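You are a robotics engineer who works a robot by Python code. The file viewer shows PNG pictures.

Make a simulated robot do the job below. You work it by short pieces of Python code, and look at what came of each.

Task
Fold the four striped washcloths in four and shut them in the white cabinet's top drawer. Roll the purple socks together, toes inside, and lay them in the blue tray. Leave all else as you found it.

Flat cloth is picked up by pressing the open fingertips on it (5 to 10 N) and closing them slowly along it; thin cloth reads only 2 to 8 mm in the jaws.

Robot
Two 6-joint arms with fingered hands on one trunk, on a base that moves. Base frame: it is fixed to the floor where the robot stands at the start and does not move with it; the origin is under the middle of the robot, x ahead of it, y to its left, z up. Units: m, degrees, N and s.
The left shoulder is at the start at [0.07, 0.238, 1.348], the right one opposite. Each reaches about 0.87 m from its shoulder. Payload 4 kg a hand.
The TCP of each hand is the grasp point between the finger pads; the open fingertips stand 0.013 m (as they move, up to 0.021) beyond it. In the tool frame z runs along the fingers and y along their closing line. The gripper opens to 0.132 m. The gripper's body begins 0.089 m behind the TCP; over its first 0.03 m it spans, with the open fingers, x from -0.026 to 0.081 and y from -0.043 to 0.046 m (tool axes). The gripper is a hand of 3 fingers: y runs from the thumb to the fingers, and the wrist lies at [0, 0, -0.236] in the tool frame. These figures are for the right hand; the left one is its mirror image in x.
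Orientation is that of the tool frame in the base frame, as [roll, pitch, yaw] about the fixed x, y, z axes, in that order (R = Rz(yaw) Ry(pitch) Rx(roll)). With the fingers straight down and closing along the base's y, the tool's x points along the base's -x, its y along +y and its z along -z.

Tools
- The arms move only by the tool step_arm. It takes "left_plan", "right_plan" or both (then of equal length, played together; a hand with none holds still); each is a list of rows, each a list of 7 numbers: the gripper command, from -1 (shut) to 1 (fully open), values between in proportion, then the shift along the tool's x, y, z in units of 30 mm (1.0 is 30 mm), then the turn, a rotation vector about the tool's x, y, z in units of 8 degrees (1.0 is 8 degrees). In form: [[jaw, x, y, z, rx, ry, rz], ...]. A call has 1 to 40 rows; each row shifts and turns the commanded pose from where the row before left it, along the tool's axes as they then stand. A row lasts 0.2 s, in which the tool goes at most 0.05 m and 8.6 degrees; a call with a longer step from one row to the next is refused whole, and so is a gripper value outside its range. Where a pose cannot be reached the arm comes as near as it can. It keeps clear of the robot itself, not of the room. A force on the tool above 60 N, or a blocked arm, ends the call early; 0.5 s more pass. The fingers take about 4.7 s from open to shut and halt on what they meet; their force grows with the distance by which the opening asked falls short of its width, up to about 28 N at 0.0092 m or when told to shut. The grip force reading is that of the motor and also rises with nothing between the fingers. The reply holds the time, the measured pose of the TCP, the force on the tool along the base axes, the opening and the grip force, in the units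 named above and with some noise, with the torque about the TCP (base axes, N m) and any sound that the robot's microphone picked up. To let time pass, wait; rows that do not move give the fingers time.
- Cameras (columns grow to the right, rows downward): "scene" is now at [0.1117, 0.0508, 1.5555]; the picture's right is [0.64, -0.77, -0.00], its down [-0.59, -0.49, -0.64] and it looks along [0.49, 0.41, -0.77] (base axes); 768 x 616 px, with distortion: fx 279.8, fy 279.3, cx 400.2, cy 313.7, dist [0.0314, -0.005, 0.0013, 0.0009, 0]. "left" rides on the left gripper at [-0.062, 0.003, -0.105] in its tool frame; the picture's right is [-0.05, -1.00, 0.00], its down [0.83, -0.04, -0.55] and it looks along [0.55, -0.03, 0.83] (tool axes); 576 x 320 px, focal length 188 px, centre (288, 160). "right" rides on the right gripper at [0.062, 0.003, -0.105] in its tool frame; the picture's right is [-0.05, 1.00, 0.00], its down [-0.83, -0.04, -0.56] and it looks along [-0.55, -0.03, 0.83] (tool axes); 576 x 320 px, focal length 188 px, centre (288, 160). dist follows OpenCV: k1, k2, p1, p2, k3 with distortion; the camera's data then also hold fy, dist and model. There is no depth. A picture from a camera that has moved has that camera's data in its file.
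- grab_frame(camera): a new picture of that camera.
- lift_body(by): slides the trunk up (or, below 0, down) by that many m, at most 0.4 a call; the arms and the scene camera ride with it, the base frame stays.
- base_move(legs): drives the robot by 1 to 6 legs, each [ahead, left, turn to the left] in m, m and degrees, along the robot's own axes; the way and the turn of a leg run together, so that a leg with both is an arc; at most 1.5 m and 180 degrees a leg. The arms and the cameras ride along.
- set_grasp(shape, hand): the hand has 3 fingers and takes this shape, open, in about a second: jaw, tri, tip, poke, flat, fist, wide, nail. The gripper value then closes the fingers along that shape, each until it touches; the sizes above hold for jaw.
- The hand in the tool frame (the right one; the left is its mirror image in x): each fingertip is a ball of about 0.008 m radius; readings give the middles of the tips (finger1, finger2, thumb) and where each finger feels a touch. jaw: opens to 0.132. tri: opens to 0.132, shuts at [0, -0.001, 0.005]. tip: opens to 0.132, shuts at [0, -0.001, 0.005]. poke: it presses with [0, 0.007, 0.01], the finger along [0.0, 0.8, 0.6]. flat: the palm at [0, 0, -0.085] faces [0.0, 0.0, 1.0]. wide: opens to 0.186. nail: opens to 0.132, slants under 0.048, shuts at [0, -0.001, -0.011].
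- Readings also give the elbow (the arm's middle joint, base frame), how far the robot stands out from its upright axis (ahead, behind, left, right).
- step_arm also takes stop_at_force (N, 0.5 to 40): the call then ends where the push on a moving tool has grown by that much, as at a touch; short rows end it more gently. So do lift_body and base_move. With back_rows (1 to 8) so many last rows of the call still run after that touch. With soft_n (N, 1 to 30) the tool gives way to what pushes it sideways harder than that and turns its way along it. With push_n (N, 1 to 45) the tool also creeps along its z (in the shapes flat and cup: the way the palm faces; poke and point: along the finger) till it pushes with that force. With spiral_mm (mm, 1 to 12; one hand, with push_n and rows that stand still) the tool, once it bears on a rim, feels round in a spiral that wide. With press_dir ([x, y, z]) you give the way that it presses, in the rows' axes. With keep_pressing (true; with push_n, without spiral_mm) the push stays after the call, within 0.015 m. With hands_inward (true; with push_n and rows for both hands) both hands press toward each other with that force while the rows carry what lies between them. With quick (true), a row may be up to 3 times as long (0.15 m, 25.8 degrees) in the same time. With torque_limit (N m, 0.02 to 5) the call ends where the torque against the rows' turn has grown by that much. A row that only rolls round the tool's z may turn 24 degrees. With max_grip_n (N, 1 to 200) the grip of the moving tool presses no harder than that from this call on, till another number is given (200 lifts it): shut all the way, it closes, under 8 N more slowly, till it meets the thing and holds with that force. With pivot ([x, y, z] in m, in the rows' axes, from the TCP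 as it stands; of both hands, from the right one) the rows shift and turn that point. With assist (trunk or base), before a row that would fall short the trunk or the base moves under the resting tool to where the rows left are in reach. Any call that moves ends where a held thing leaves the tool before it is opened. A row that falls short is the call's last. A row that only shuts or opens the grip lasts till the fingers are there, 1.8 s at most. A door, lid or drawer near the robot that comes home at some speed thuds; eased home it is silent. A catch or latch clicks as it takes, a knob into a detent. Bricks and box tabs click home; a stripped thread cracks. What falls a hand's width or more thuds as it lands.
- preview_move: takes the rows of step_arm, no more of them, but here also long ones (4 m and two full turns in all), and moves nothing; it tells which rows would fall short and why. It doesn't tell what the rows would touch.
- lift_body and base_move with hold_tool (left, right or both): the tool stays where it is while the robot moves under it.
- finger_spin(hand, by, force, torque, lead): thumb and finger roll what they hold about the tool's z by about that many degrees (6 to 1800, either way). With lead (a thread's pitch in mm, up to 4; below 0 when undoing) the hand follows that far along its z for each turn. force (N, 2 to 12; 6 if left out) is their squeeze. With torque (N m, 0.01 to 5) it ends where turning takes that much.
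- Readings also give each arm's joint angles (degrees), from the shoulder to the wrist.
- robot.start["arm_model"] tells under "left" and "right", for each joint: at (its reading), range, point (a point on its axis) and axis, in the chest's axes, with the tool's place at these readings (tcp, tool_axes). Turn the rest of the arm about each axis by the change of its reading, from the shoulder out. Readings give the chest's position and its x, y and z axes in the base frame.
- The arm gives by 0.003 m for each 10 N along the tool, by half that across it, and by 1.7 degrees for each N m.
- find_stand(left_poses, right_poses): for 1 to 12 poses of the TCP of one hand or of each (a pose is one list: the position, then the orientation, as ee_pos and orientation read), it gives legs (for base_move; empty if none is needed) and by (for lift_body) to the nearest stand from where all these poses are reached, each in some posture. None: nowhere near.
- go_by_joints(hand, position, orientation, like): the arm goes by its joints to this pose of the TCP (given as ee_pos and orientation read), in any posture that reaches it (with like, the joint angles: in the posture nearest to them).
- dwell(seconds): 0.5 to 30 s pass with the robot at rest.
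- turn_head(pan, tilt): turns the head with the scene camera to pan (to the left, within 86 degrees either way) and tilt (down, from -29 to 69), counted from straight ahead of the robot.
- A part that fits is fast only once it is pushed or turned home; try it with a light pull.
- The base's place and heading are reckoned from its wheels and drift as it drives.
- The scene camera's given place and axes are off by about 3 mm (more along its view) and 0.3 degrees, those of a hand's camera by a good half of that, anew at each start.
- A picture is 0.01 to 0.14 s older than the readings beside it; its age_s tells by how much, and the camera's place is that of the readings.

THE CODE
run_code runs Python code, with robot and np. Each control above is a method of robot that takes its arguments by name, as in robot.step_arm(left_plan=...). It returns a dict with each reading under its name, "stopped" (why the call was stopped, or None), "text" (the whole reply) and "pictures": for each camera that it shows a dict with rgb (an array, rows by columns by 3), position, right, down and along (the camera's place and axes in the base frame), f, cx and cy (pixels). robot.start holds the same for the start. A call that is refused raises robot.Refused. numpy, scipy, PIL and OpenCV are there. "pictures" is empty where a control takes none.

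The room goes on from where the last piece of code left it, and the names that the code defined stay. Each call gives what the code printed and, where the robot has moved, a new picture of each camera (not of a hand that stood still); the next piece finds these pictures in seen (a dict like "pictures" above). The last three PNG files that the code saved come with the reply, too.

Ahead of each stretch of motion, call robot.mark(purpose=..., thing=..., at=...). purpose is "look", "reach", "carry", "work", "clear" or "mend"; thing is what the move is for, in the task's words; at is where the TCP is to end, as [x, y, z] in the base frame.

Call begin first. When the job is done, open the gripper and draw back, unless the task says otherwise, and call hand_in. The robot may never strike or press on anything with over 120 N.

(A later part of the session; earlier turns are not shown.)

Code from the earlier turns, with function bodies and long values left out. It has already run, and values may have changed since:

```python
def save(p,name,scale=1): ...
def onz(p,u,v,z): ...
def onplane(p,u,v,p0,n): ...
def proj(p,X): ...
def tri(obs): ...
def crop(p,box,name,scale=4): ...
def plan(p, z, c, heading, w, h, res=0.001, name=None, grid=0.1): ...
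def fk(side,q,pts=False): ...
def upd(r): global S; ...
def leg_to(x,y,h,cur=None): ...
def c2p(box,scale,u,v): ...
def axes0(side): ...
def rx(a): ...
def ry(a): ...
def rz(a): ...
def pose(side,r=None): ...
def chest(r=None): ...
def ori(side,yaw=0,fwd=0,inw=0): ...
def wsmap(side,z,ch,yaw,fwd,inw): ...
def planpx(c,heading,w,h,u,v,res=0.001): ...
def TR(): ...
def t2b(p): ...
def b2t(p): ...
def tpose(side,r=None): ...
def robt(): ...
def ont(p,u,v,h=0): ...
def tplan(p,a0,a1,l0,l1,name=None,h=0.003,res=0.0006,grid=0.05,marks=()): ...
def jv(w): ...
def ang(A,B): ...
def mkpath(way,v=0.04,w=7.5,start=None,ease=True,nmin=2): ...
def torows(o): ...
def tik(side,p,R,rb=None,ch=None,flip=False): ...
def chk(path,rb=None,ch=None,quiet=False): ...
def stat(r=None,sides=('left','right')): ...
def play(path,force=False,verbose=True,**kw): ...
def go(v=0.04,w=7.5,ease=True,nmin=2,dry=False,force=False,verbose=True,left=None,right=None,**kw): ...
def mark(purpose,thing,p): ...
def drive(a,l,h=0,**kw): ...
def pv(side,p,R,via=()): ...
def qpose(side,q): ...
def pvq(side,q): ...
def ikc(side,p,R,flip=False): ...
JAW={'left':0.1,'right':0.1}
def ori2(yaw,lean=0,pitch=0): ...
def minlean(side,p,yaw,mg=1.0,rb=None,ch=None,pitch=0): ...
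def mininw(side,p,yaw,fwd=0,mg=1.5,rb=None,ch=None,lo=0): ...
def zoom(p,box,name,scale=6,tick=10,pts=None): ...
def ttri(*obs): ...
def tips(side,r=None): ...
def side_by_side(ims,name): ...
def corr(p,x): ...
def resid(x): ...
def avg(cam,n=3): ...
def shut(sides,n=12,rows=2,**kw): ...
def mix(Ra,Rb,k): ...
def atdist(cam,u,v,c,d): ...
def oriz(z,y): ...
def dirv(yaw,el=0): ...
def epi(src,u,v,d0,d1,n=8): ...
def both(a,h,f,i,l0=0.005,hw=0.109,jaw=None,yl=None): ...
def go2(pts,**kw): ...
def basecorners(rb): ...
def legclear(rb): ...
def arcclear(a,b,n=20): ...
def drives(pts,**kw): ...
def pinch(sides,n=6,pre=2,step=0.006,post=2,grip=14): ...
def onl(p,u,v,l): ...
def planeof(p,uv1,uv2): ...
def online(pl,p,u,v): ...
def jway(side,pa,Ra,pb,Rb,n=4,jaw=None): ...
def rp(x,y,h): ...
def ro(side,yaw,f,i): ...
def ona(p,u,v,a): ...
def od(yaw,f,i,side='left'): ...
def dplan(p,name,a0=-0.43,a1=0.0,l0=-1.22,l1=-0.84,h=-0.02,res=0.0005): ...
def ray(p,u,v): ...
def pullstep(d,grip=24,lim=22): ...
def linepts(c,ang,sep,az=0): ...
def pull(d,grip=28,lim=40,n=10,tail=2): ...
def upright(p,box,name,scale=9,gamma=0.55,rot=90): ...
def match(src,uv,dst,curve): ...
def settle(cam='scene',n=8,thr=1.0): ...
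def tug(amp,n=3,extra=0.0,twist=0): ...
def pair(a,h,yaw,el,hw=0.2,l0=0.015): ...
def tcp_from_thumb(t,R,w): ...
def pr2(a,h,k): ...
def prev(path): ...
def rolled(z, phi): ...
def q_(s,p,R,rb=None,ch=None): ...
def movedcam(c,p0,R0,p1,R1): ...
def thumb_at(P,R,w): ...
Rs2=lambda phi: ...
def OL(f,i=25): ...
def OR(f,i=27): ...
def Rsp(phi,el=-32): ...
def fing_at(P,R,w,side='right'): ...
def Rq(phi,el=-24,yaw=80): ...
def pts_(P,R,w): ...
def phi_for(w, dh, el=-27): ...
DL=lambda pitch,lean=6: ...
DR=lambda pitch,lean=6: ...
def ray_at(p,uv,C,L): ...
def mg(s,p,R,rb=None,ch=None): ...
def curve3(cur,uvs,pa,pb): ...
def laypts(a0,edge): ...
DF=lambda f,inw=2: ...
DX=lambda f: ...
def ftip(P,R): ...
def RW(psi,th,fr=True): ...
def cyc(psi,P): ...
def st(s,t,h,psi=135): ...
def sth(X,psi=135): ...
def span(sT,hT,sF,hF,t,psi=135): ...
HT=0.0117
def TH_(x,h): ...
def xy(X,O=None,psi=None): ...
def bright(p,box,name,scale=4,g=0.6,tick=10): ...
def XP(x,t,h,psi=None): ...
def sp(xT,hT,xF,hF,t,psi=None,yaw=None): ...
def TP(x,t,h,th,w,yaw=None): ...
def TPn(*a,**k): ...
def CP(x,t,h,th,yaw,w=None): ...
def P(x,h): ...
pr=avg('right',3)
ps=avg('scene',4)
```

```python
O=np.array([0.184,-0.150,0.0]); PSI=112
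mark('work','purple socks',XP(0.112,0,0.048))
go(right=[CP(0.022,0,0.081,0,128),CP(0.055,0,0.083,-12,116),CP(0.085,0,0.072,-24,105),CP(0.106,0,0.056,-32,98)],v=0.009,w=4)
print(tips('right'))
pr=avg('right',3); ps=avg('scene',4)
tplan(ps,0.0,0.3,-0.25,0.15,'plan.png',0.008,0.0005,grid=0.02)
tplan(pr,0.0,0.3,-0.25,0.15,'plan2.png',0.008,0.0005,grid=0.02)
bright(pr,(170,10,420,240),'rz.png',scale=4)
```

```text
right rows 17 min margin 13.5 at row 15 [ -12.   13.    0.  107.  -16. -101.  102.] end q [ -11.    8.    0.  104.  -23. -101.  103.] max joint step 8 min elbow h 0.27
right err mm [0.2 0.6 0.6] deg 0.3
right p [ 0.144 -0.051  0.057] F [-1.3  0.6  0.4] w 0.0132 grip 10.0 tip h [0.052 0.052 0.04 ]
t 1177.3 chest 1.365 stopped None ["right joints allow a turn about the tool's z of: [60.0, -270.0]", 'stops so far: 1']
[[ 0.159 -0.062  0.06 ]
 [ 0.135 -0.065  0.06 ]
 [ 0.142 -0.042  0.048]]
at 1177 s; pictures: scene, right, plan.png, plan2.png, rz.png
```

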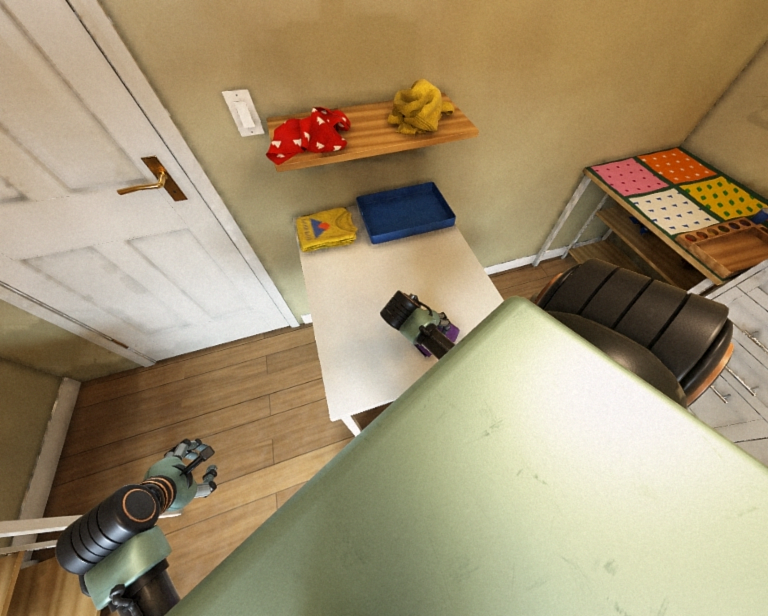

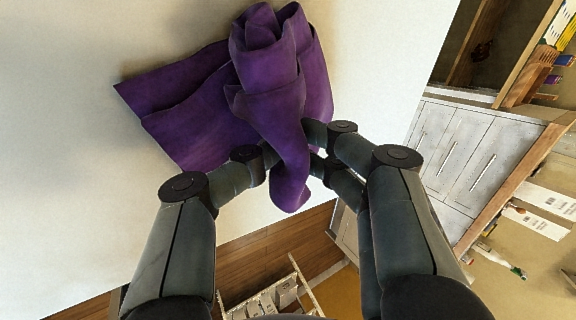

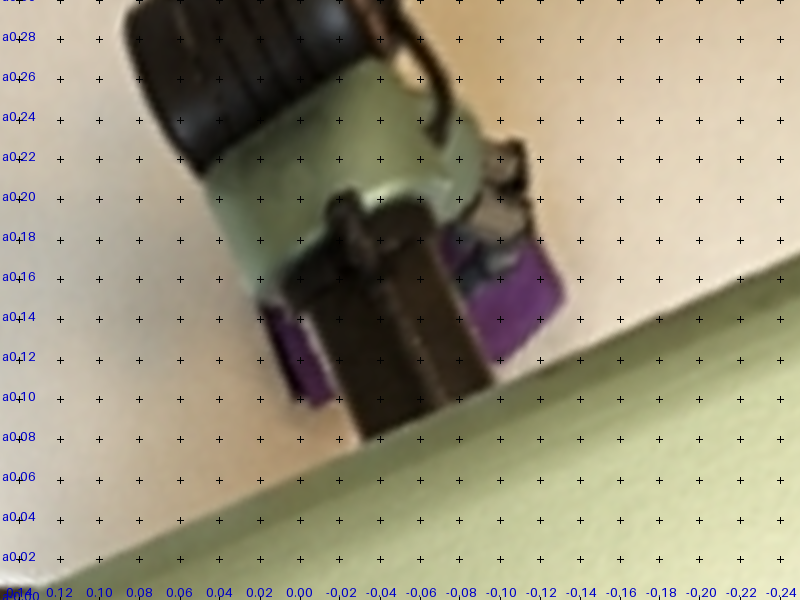

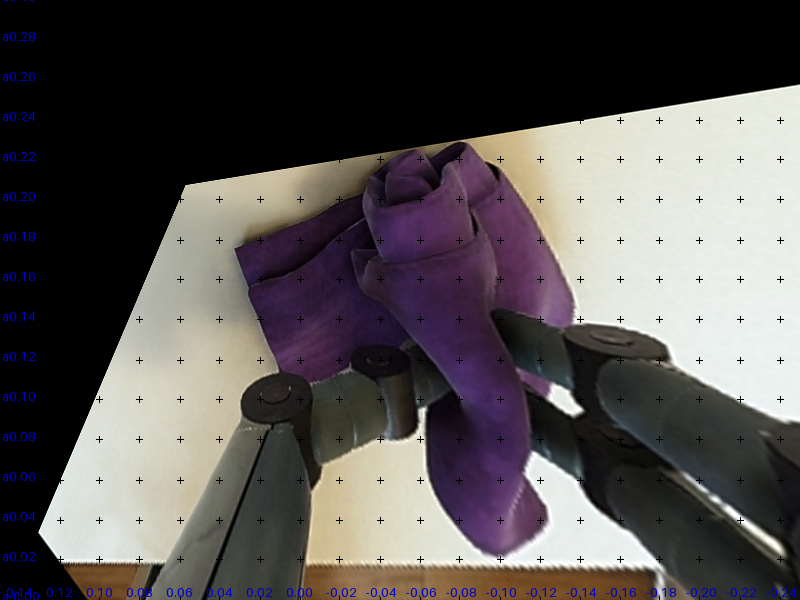

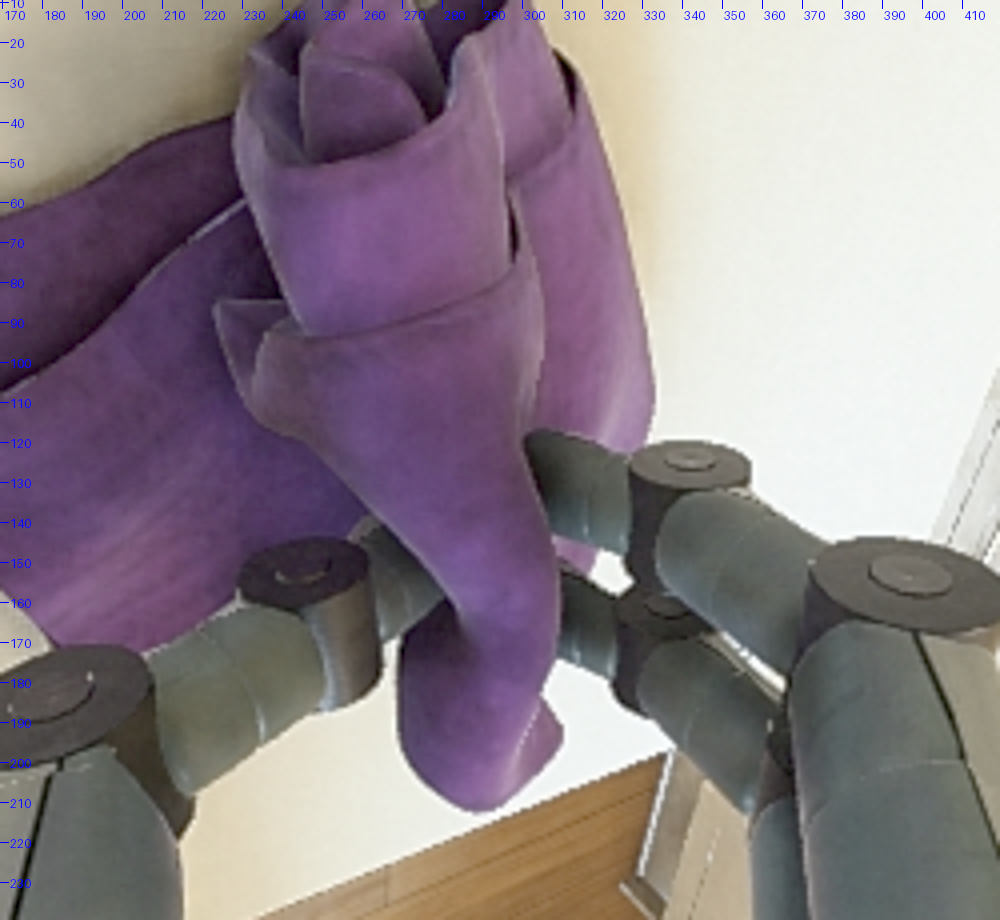

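```python
mark('work','purple socks',XP(0.135,0,0.04))
go(right=[CP(0.109,0,0.042,-34,97)],v=0.006,w=3)
JAW['right']=0.011
go(right=[CP(0.116,0.001,0.039,-26,98,0.024),CP(0.129,0.003,0.038,-14,100,0.036)],v=0.005,w=3)
print(tips('right'))
pr=avg('right',3)
bright(pr,(170,10,420,240),'rz.png',scale=4)
```

```text
right rows 5 min margin 14.0 at row 1 [ -11.    8.    0.  103.  -23. -101.  103.] end q [-10.   6.   0. 100. -27. -99. 104.] max joint step 1 min elbow h 0.27
right err mm [ 0.7 -0.7 -0.6] deg 0.3
right p [ 0.144 -0.05   0.041] F [-1.4  0.6  1. ] w 0.0118 grip 10.2 tip h [0.037 0.036 0.025]
t 1179.4 chest 1.365 stopped None ["right joints allow a turn about the tool's z of: [60.0, -270.0]", 'stops so far: 1']
right rows 9 min margin 15.6 at row 1 [-10.   7.   0. 100. -25. -99. 105.] end q [-14.  18.   0. 107.   5. -96. 107.] max joint step 4 min elbow h 0.27
right err mm [-0.2  0.3  0.6] deg 0.2
right p [ 0.138 -0.029  0.039] F [-1.7  0.4  0.8] w 0.0344 grip 0.2 tip h [0.032 0.032 0.02 ]
t 1181.7 chest 1.365 stopped None ["right joints allow a turn about the tool's z of: [60.0, -280.0]", 'stops so far: 1']
[[ 0.155 -0.054  0.04 ]
 [ 0.131 -0.057  0.04 ]
 [ 0.134 -0.004  0.028]]
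at 1182 s; pictures: scene, right, rz.png
```

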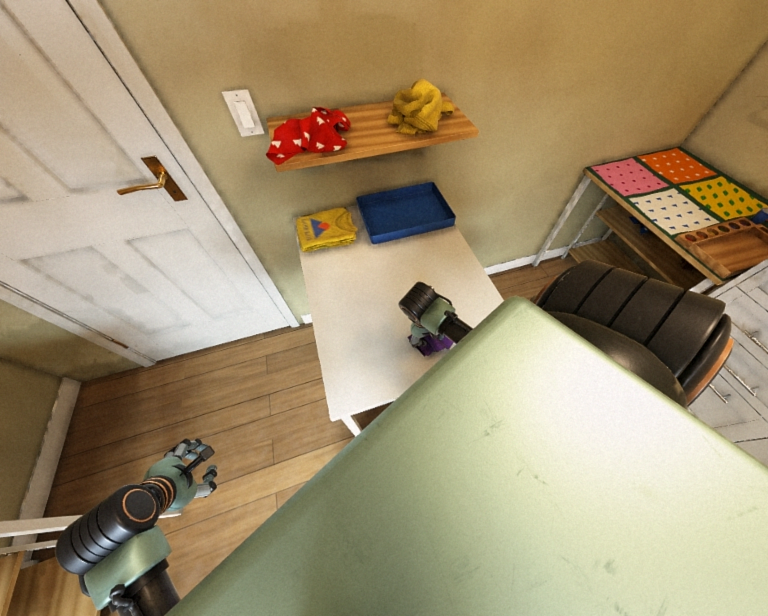

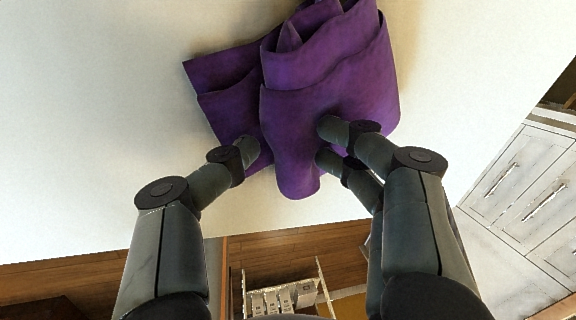

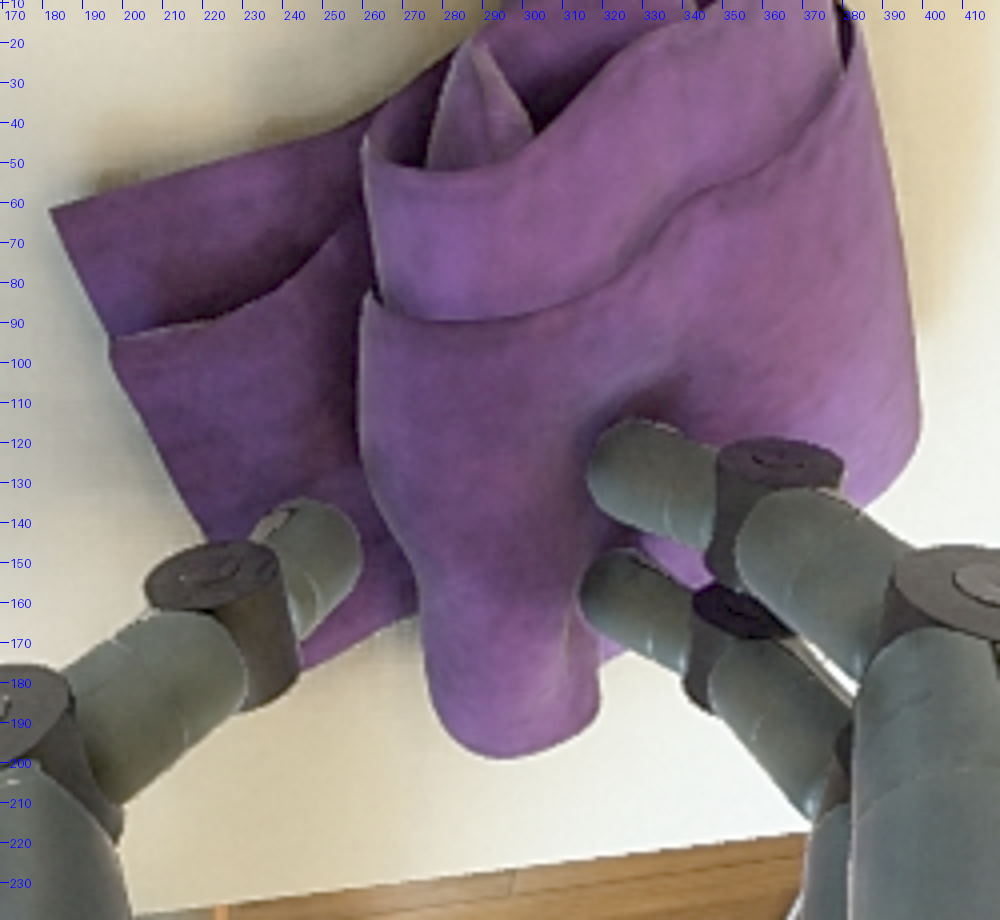

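```python
go(right=[CP(0.141,0.004,0.039,-4,101,0.038),CP(0.148,0.005,0.05,0,102,0.044),CP(0.135,0.007,0.076,2,103,0.056)],v=0.006,w=3)
print(tips('right'))
pr=avg('right',3); ps=avg('scene',4)
tplan(ps,0.04,0.28,-0.18,0.1,'plan.png',0.02,0.0003,grid=0.02)
tplan(pr,0.04,0.28,-0.18,0.1,'plan2.png',0.02,0.0003,grid=0.02)
bright(pr,(180,0,420,200),'rz.png',scale=4)
```

```text
right rows 13 min margin 19.1 at row 1 [-14.  19.   0. 107.   6. -96. 108.] end q [-18.  38.   0. 112.  37. -89. 113.] max joint step 4 min elbow h 0.28
right err mm [-0.  -0.8 -0.3] deg 0.5
right p [ 0.14  -0.023  0.076] F [-1.4  0.4  0.6] w 0.0543 grip 0.0 tip h [0.06  0.061 0.065]
t 1185.3 chest 1.365 stopped None ["right joints allow a turn about the tool's z of: [50.0, -280.0]", 'stops so far: 1']
[[ 0.159 -0.054  0.068]
 [ 0.137 -0.06   0.069]
 [ 0.132  0.012  0.073]]
at 1185 s; pictures: scene, right, plan.png, plan2.png, rz.png
```

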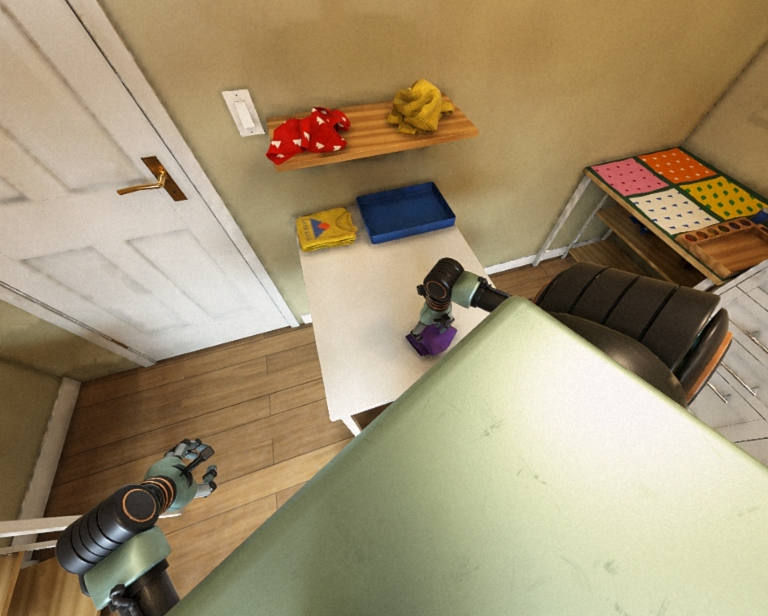

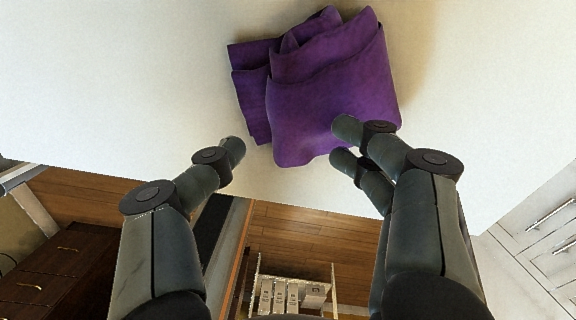

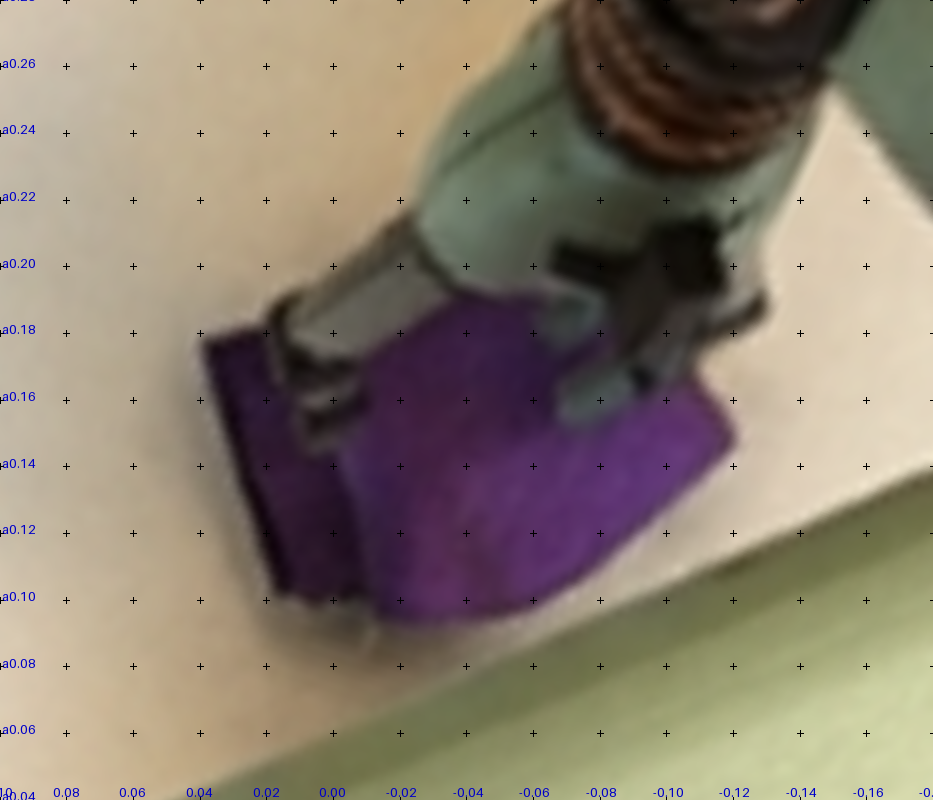

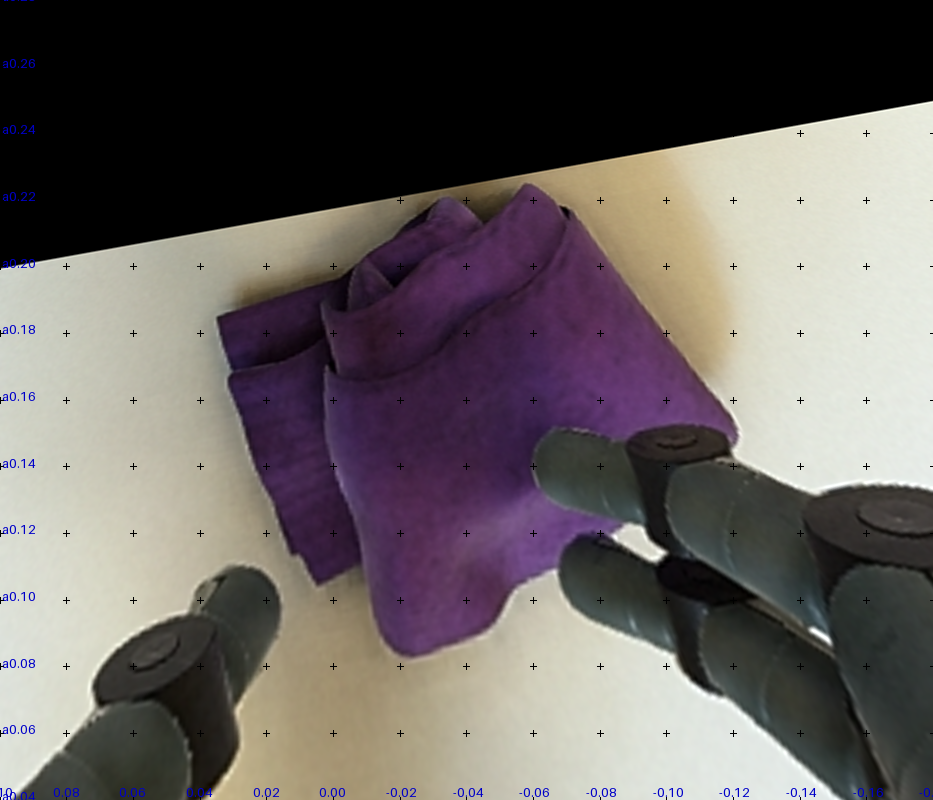

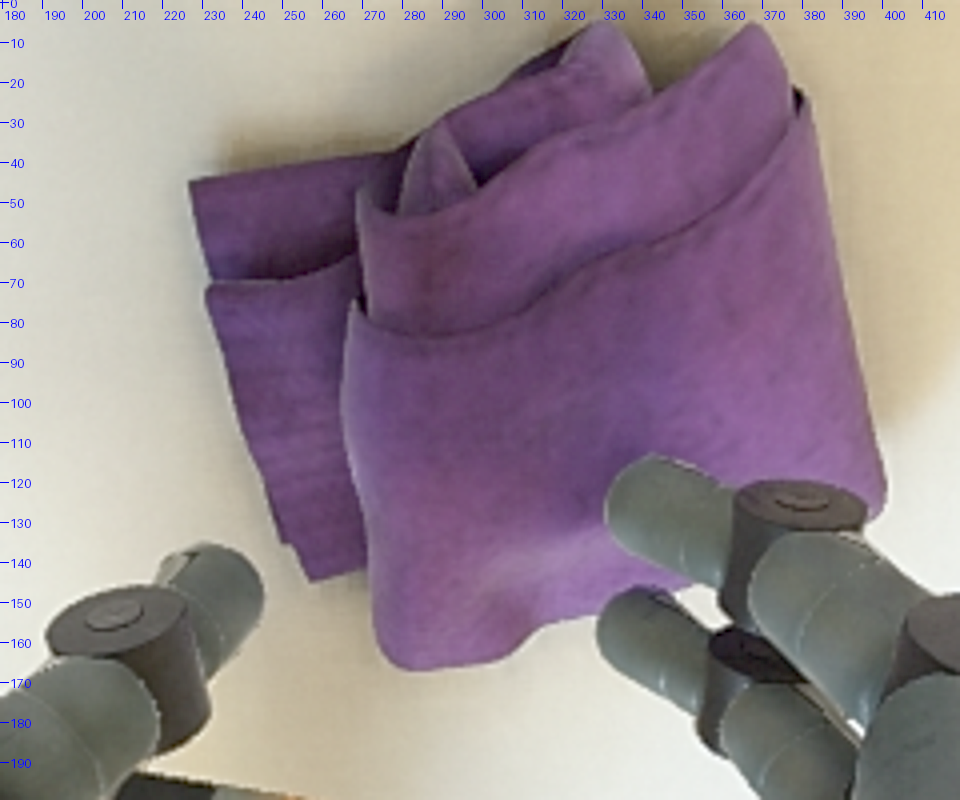

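```python
O=np.array([0.143,0.000,0.0]); PSI=106
mark('work','purple socks',TP(-0.025,0,0.022,-18,0.085)[0])
go(right=[TP(0.019,0,0.045,-12,0.072),TP(0.016,0,0.0225,-18,0.085),TP(-0.025,0,0.022,-18,0.085)],v=[0.01,0.007,0.005],w=4)
print(tips('right'))
pr=avg('right',3); ps=avg('scene',4)
tplan(ps,0.04,0.28,-0.18,0.1,'plan.png',0.02,0.0003,grid=0.02)
tplan(pr,0.04,0.28,-0.18,0.1,'plan2.png',0.02,0.0003,grid=0.02)
bright(pr,(140,0,420,220),'rz.png',scale=4)
```

```text
right rows 17 min margin 17.3 at row 5 [-13.  20.   0. 109.   7. -98. 102.] end q [-14.  24.   0. 104.   6. -93. 103.] max joint step 8 min elbow h 0.28
right err mm [-0.2  0.3 -0.4] deg 0.4
right p [ 0.163 -0.07   0.041] F [-1.5  0.7  0.8] w 0.0832 grip 0.0 tip h [0.043 0.043 0.013]
t 1189.0 chest 1.365 stopped None ["right joints allow a turn about the tool's z of: [60.0, -270.0]", 'stops so far: 1']
[[ 0.188 -0.114  0.051]
 [ 0.165 -0.12   0.051]
 [ 0.149 -0.024  0.021]]
at 1189 s; pictures: scene, right, plan.png, plan2.png, rz.png
```

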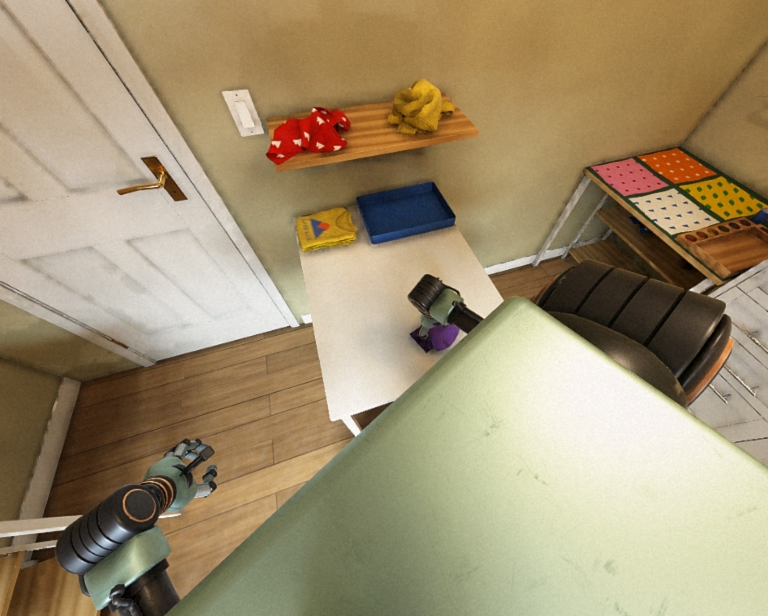

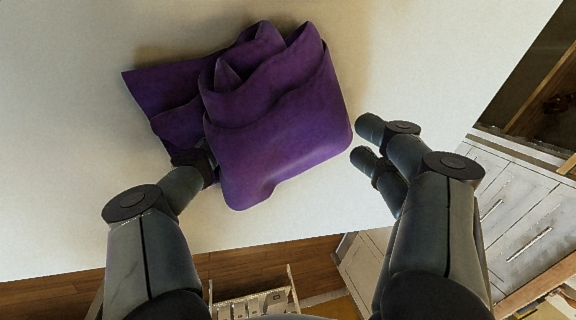

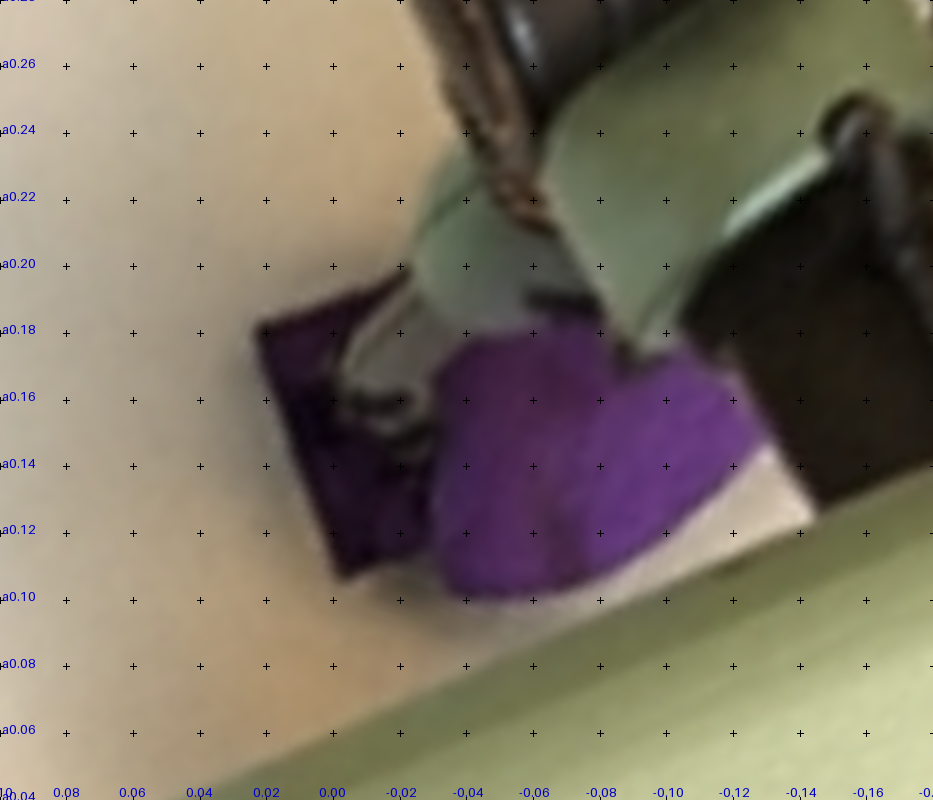

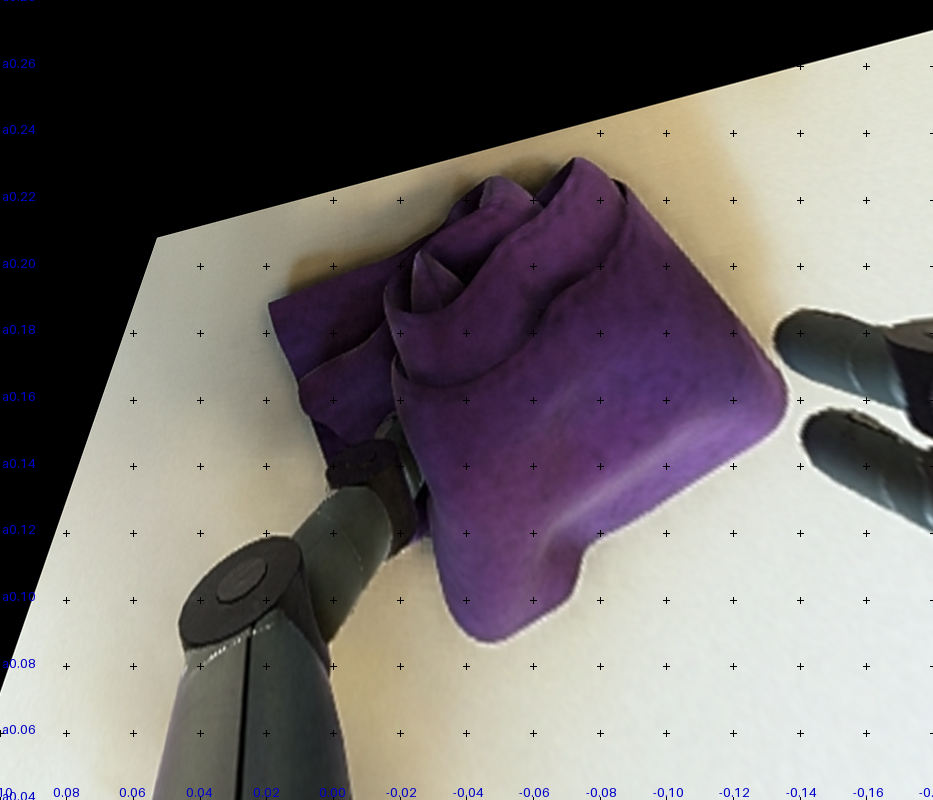

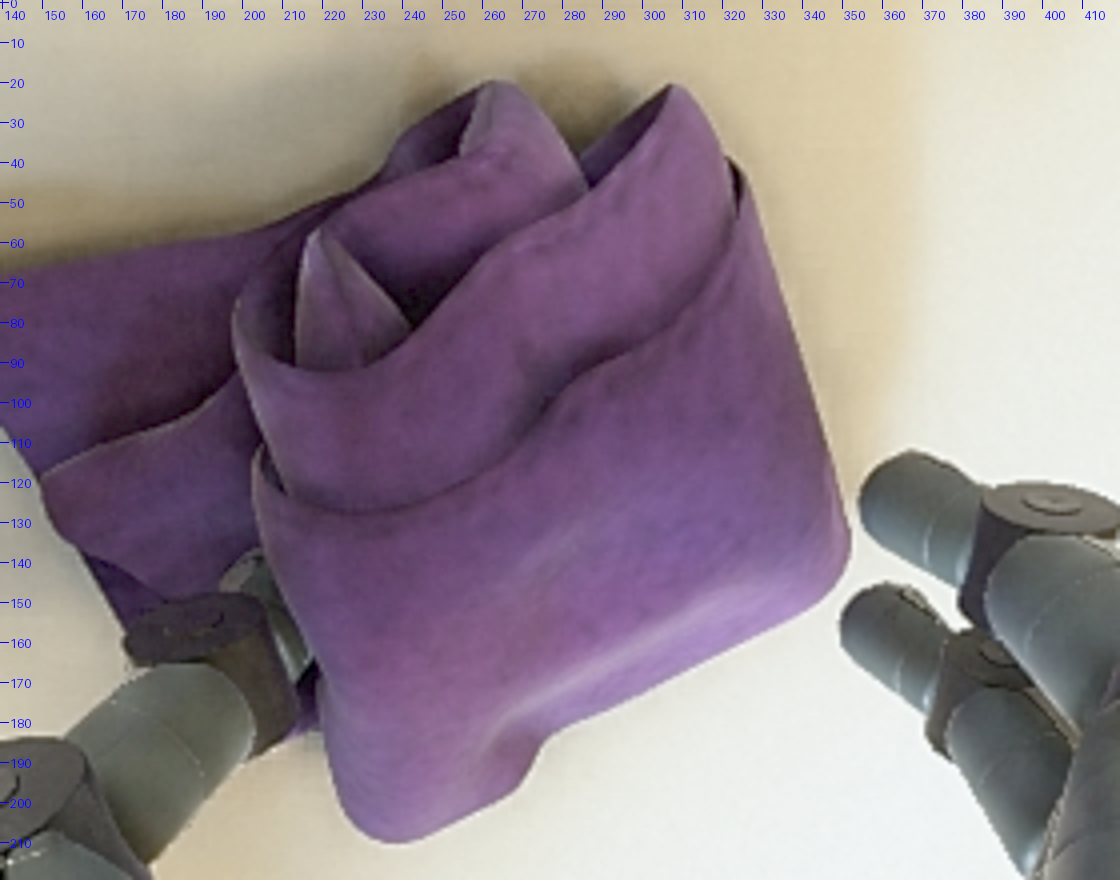

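```python
w1=[TP(0.004,0,0.0225,-18,0.08),TP(0.010,0,0.04,-14,0.075),TP(-0.01,0.003,0.064,-6,0.068,112)]
O=np.array([0.197,-0.107,0.0]); PSI=122
pre=sp(0.056,0.062,-0.024,0.052,0.0)
mark('reach','purple socks',sp(0.056,0.026,-0.022,HT,0.0)[0])
go(right=w1+[pre],v=[0.006,0.008,0.012,0.012],w=4)
print(tips('right'))
pr=avg('right',3); ps=avg('scene',4)
tplan(ps,0.04,0.28,-0.18,0.1,'plan.png',0.02,0.0003,grid=0.02)
tplan(pr,0.04,0.28,-0.18,0.1,'plan2.png',0.02,0.0003,grid=0.02)
bright(pr,(100,0,380,220),'rz.png',scale=4)
```

```text
right rows 17 min margin 18.0 at row 9 [-14.  23.   0. 109.  10. -97. 102.] end q [-14.  49.   0.  95.  55. -79.  84.] max joint step 8 min elbow h 0.28
right err mm [-0.1  0.6 -0.1] deg 0.2
right p [ 0.189 -0.094  0.061] F [-1.4  0.3  0.6] w 0.0647 grip 0.1 tip h [0.042 0.043 0.054]
t 1193.7 chest 1.365 stopped None ["right joints allow a turn about the tool's z of: [80.0, -250.0]", 'stops so far: 1']
[[ 0.22  -0.121  0.05 ]
 [ 0.2   -0.133  0.051]
 [ 0.167 -0.059  0.062]]
at 1194 s; pictures: scene, right, plan.png, plan2.png, rz.png
```

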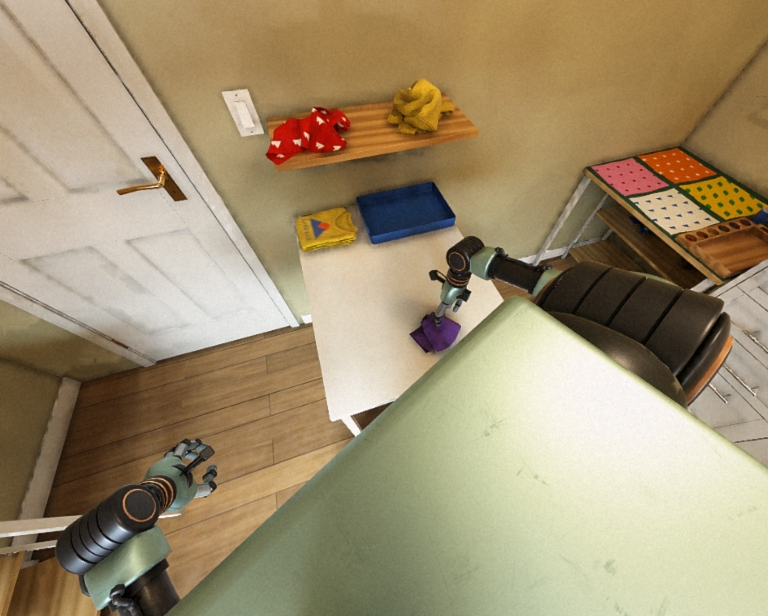

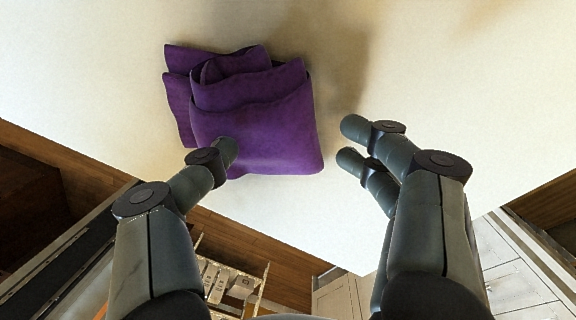

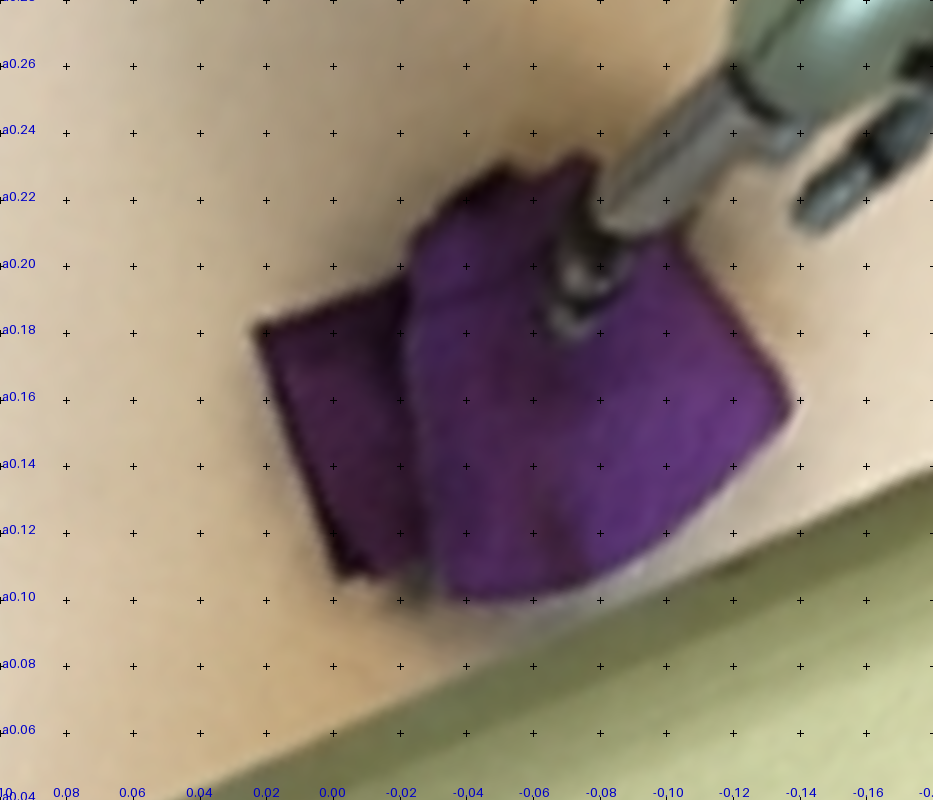

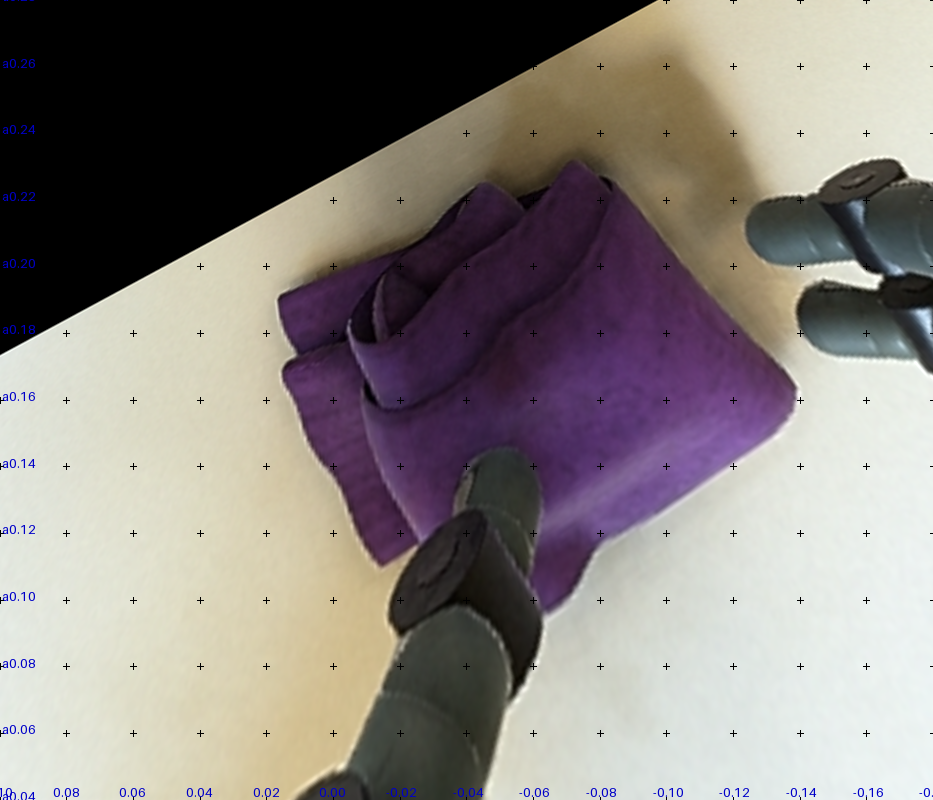

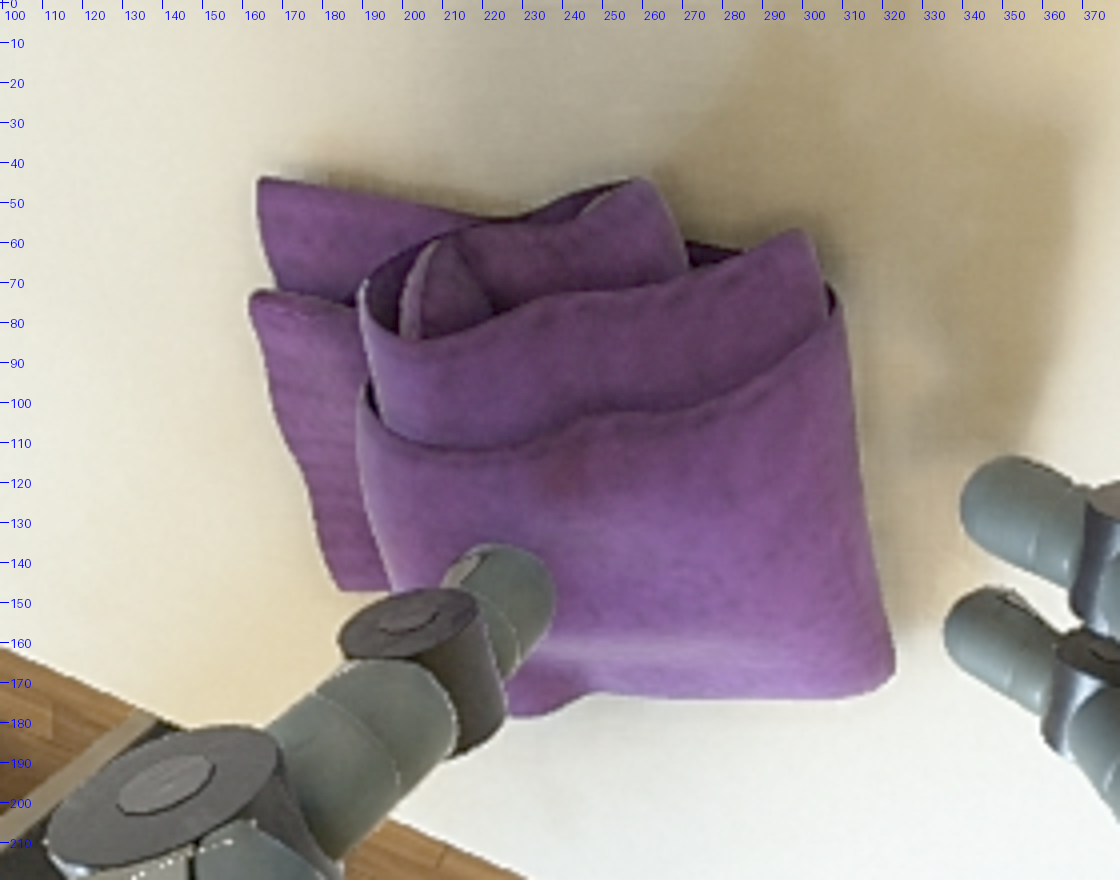

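```python
O=np.array([0.147,-0.001,0.0]); PSI=118
a1=TP(-0.012,0,0.062,-12,0.02); a2=TP(0.006,0,0.042,-24,0.003); a3=TP(0.002,0,0.024,-27,0.001)
for q in (a1,a2,a3,TP(0,0,0.0135,-27,0.001)): print(np.round(q[0],3),mg('right',q[0],q[1]))
mark('reach','purple socks',TP(0,0,0.0135,-27,0.001)[0])
go(right=[a1,a2,a3],v=[0.012,0.008,0.006],w=4)
print(tips('right'))
pr=avg('right',3)
tplan(pr,0.04,0.28,-0.18,0.1,'plan2.png',0.007,0.0003,grid=0.02,marks=[O])
bright(pr,(200,20,440,220),'rz.png',scale=4)
```

```text
[ 0.161 -0.027  0.07 ] 19
[ 0.148 -0.003  0.05 ] 14
[ 0.149 -0.005  0.032] 12
[ 0.15  -0.007  0.021] 12
right rows 17 min margin 11.9 at row 17 [-14.   3.   0. 104. -24. -88.  86.] end q [-14.   3.   0. 104. -24. -88.  86.] max joint step 7 min elbow h 0.27
right err mm [ 0.1 -0.1 -0.1] deg 0.4
right p [ 0.149 -0.005  0.032] F [-1.5  0.6  0.6] w 0.0 grip 3.4 tip h [0.022 0.022 0.019]
t 1198.2 chest 1.365 stopped None ["right joints allow a turn about the tool's z of: [80.0, -250.0]", 'stops so far: 1']
[[ 0.163 -0.005  0.03 ]
 [ 0.142 -0.017  0.03 ]
 [ 0.148 -0.003  0.027]]
at 1199 s; pictures: scene, right, plan2.png, rz.png
```

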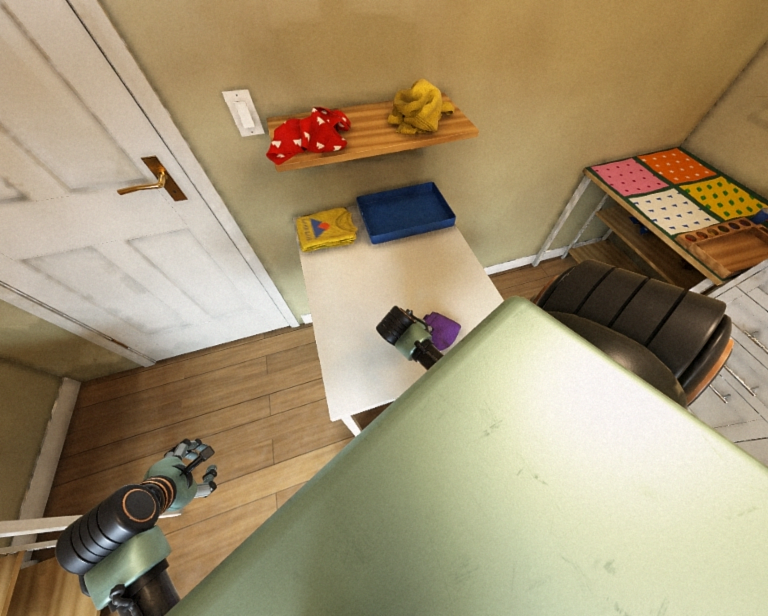

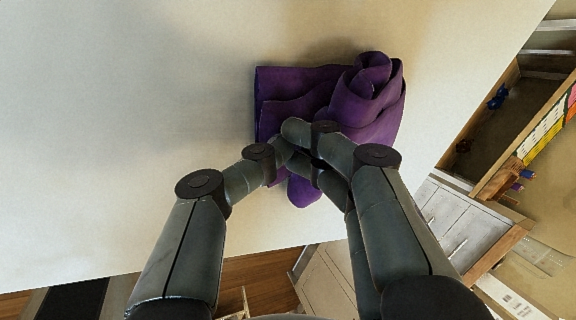

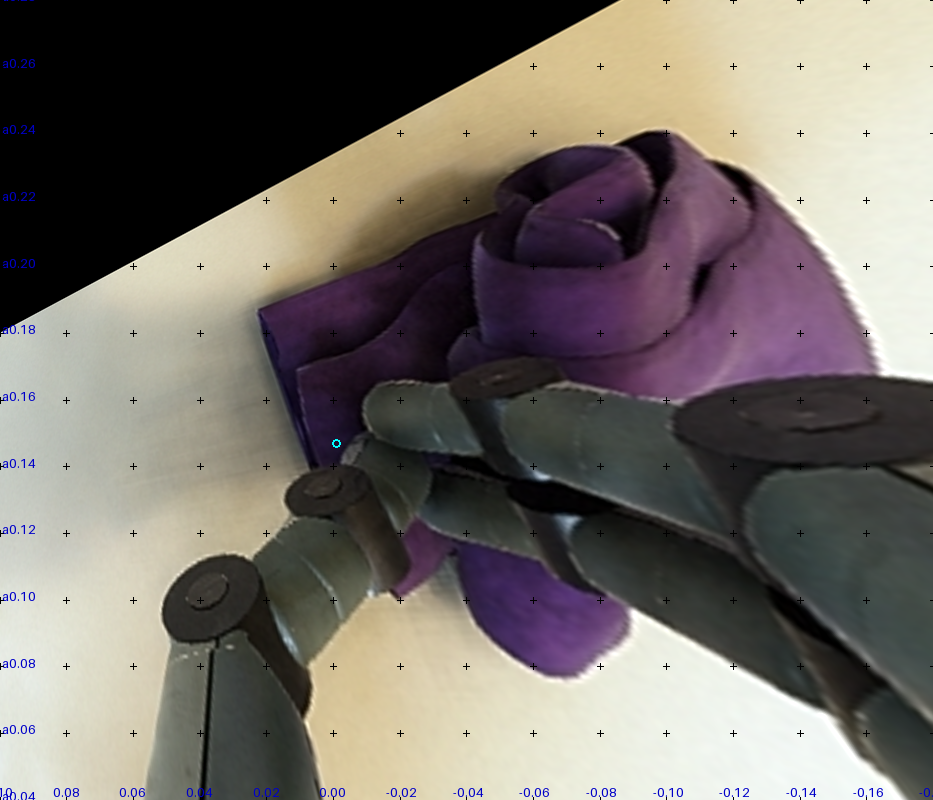

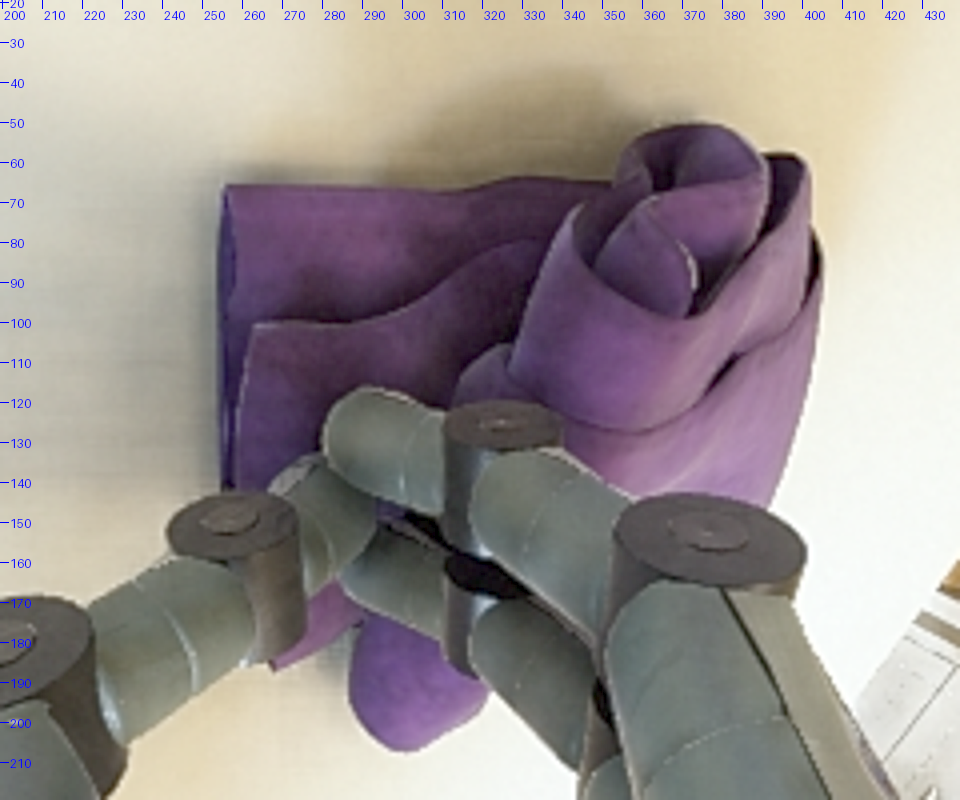

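```python
mark('work','purple socks',TP(0,0,0.0135,-8,0.055)[0])
go(right=[TP(0.0,0,0.0135,-26,0.006)],v=0.004,w=3)
print(tips('right'))
pr=avg('right',3)
bright(pr,(200,20,440,220),'rz.png',scale=4)
```

```text
right rows 5 min margin 12.1 at row 1 [-14.   3.   0. 104. -24. -89.  86.] end q [-14.   4.   0. 103. -22. -87.  87.] max joint step 1 min elbow h 0.27
right err mm [ 0.  -0.2  1.3] deg 0.4
right p [ 0.151 -0.009  0.024] F [-1.7  0.7  2.1] w 0.0053 grip 0.0 tip h [0.015 0.015 0.007]
t 1200.2 chest 1.365 stopped None ["right joints allow a turn about the tool's z of: [80.0, -260.0]", 'stops so far: 1']
[[ 0.168 -0.014  0.023]
 [ 0.146 -0.025  0.023]
 [ 0.147 -0.002  0.015]]
at 1201 s; pictures: scene, right, rz.png
```

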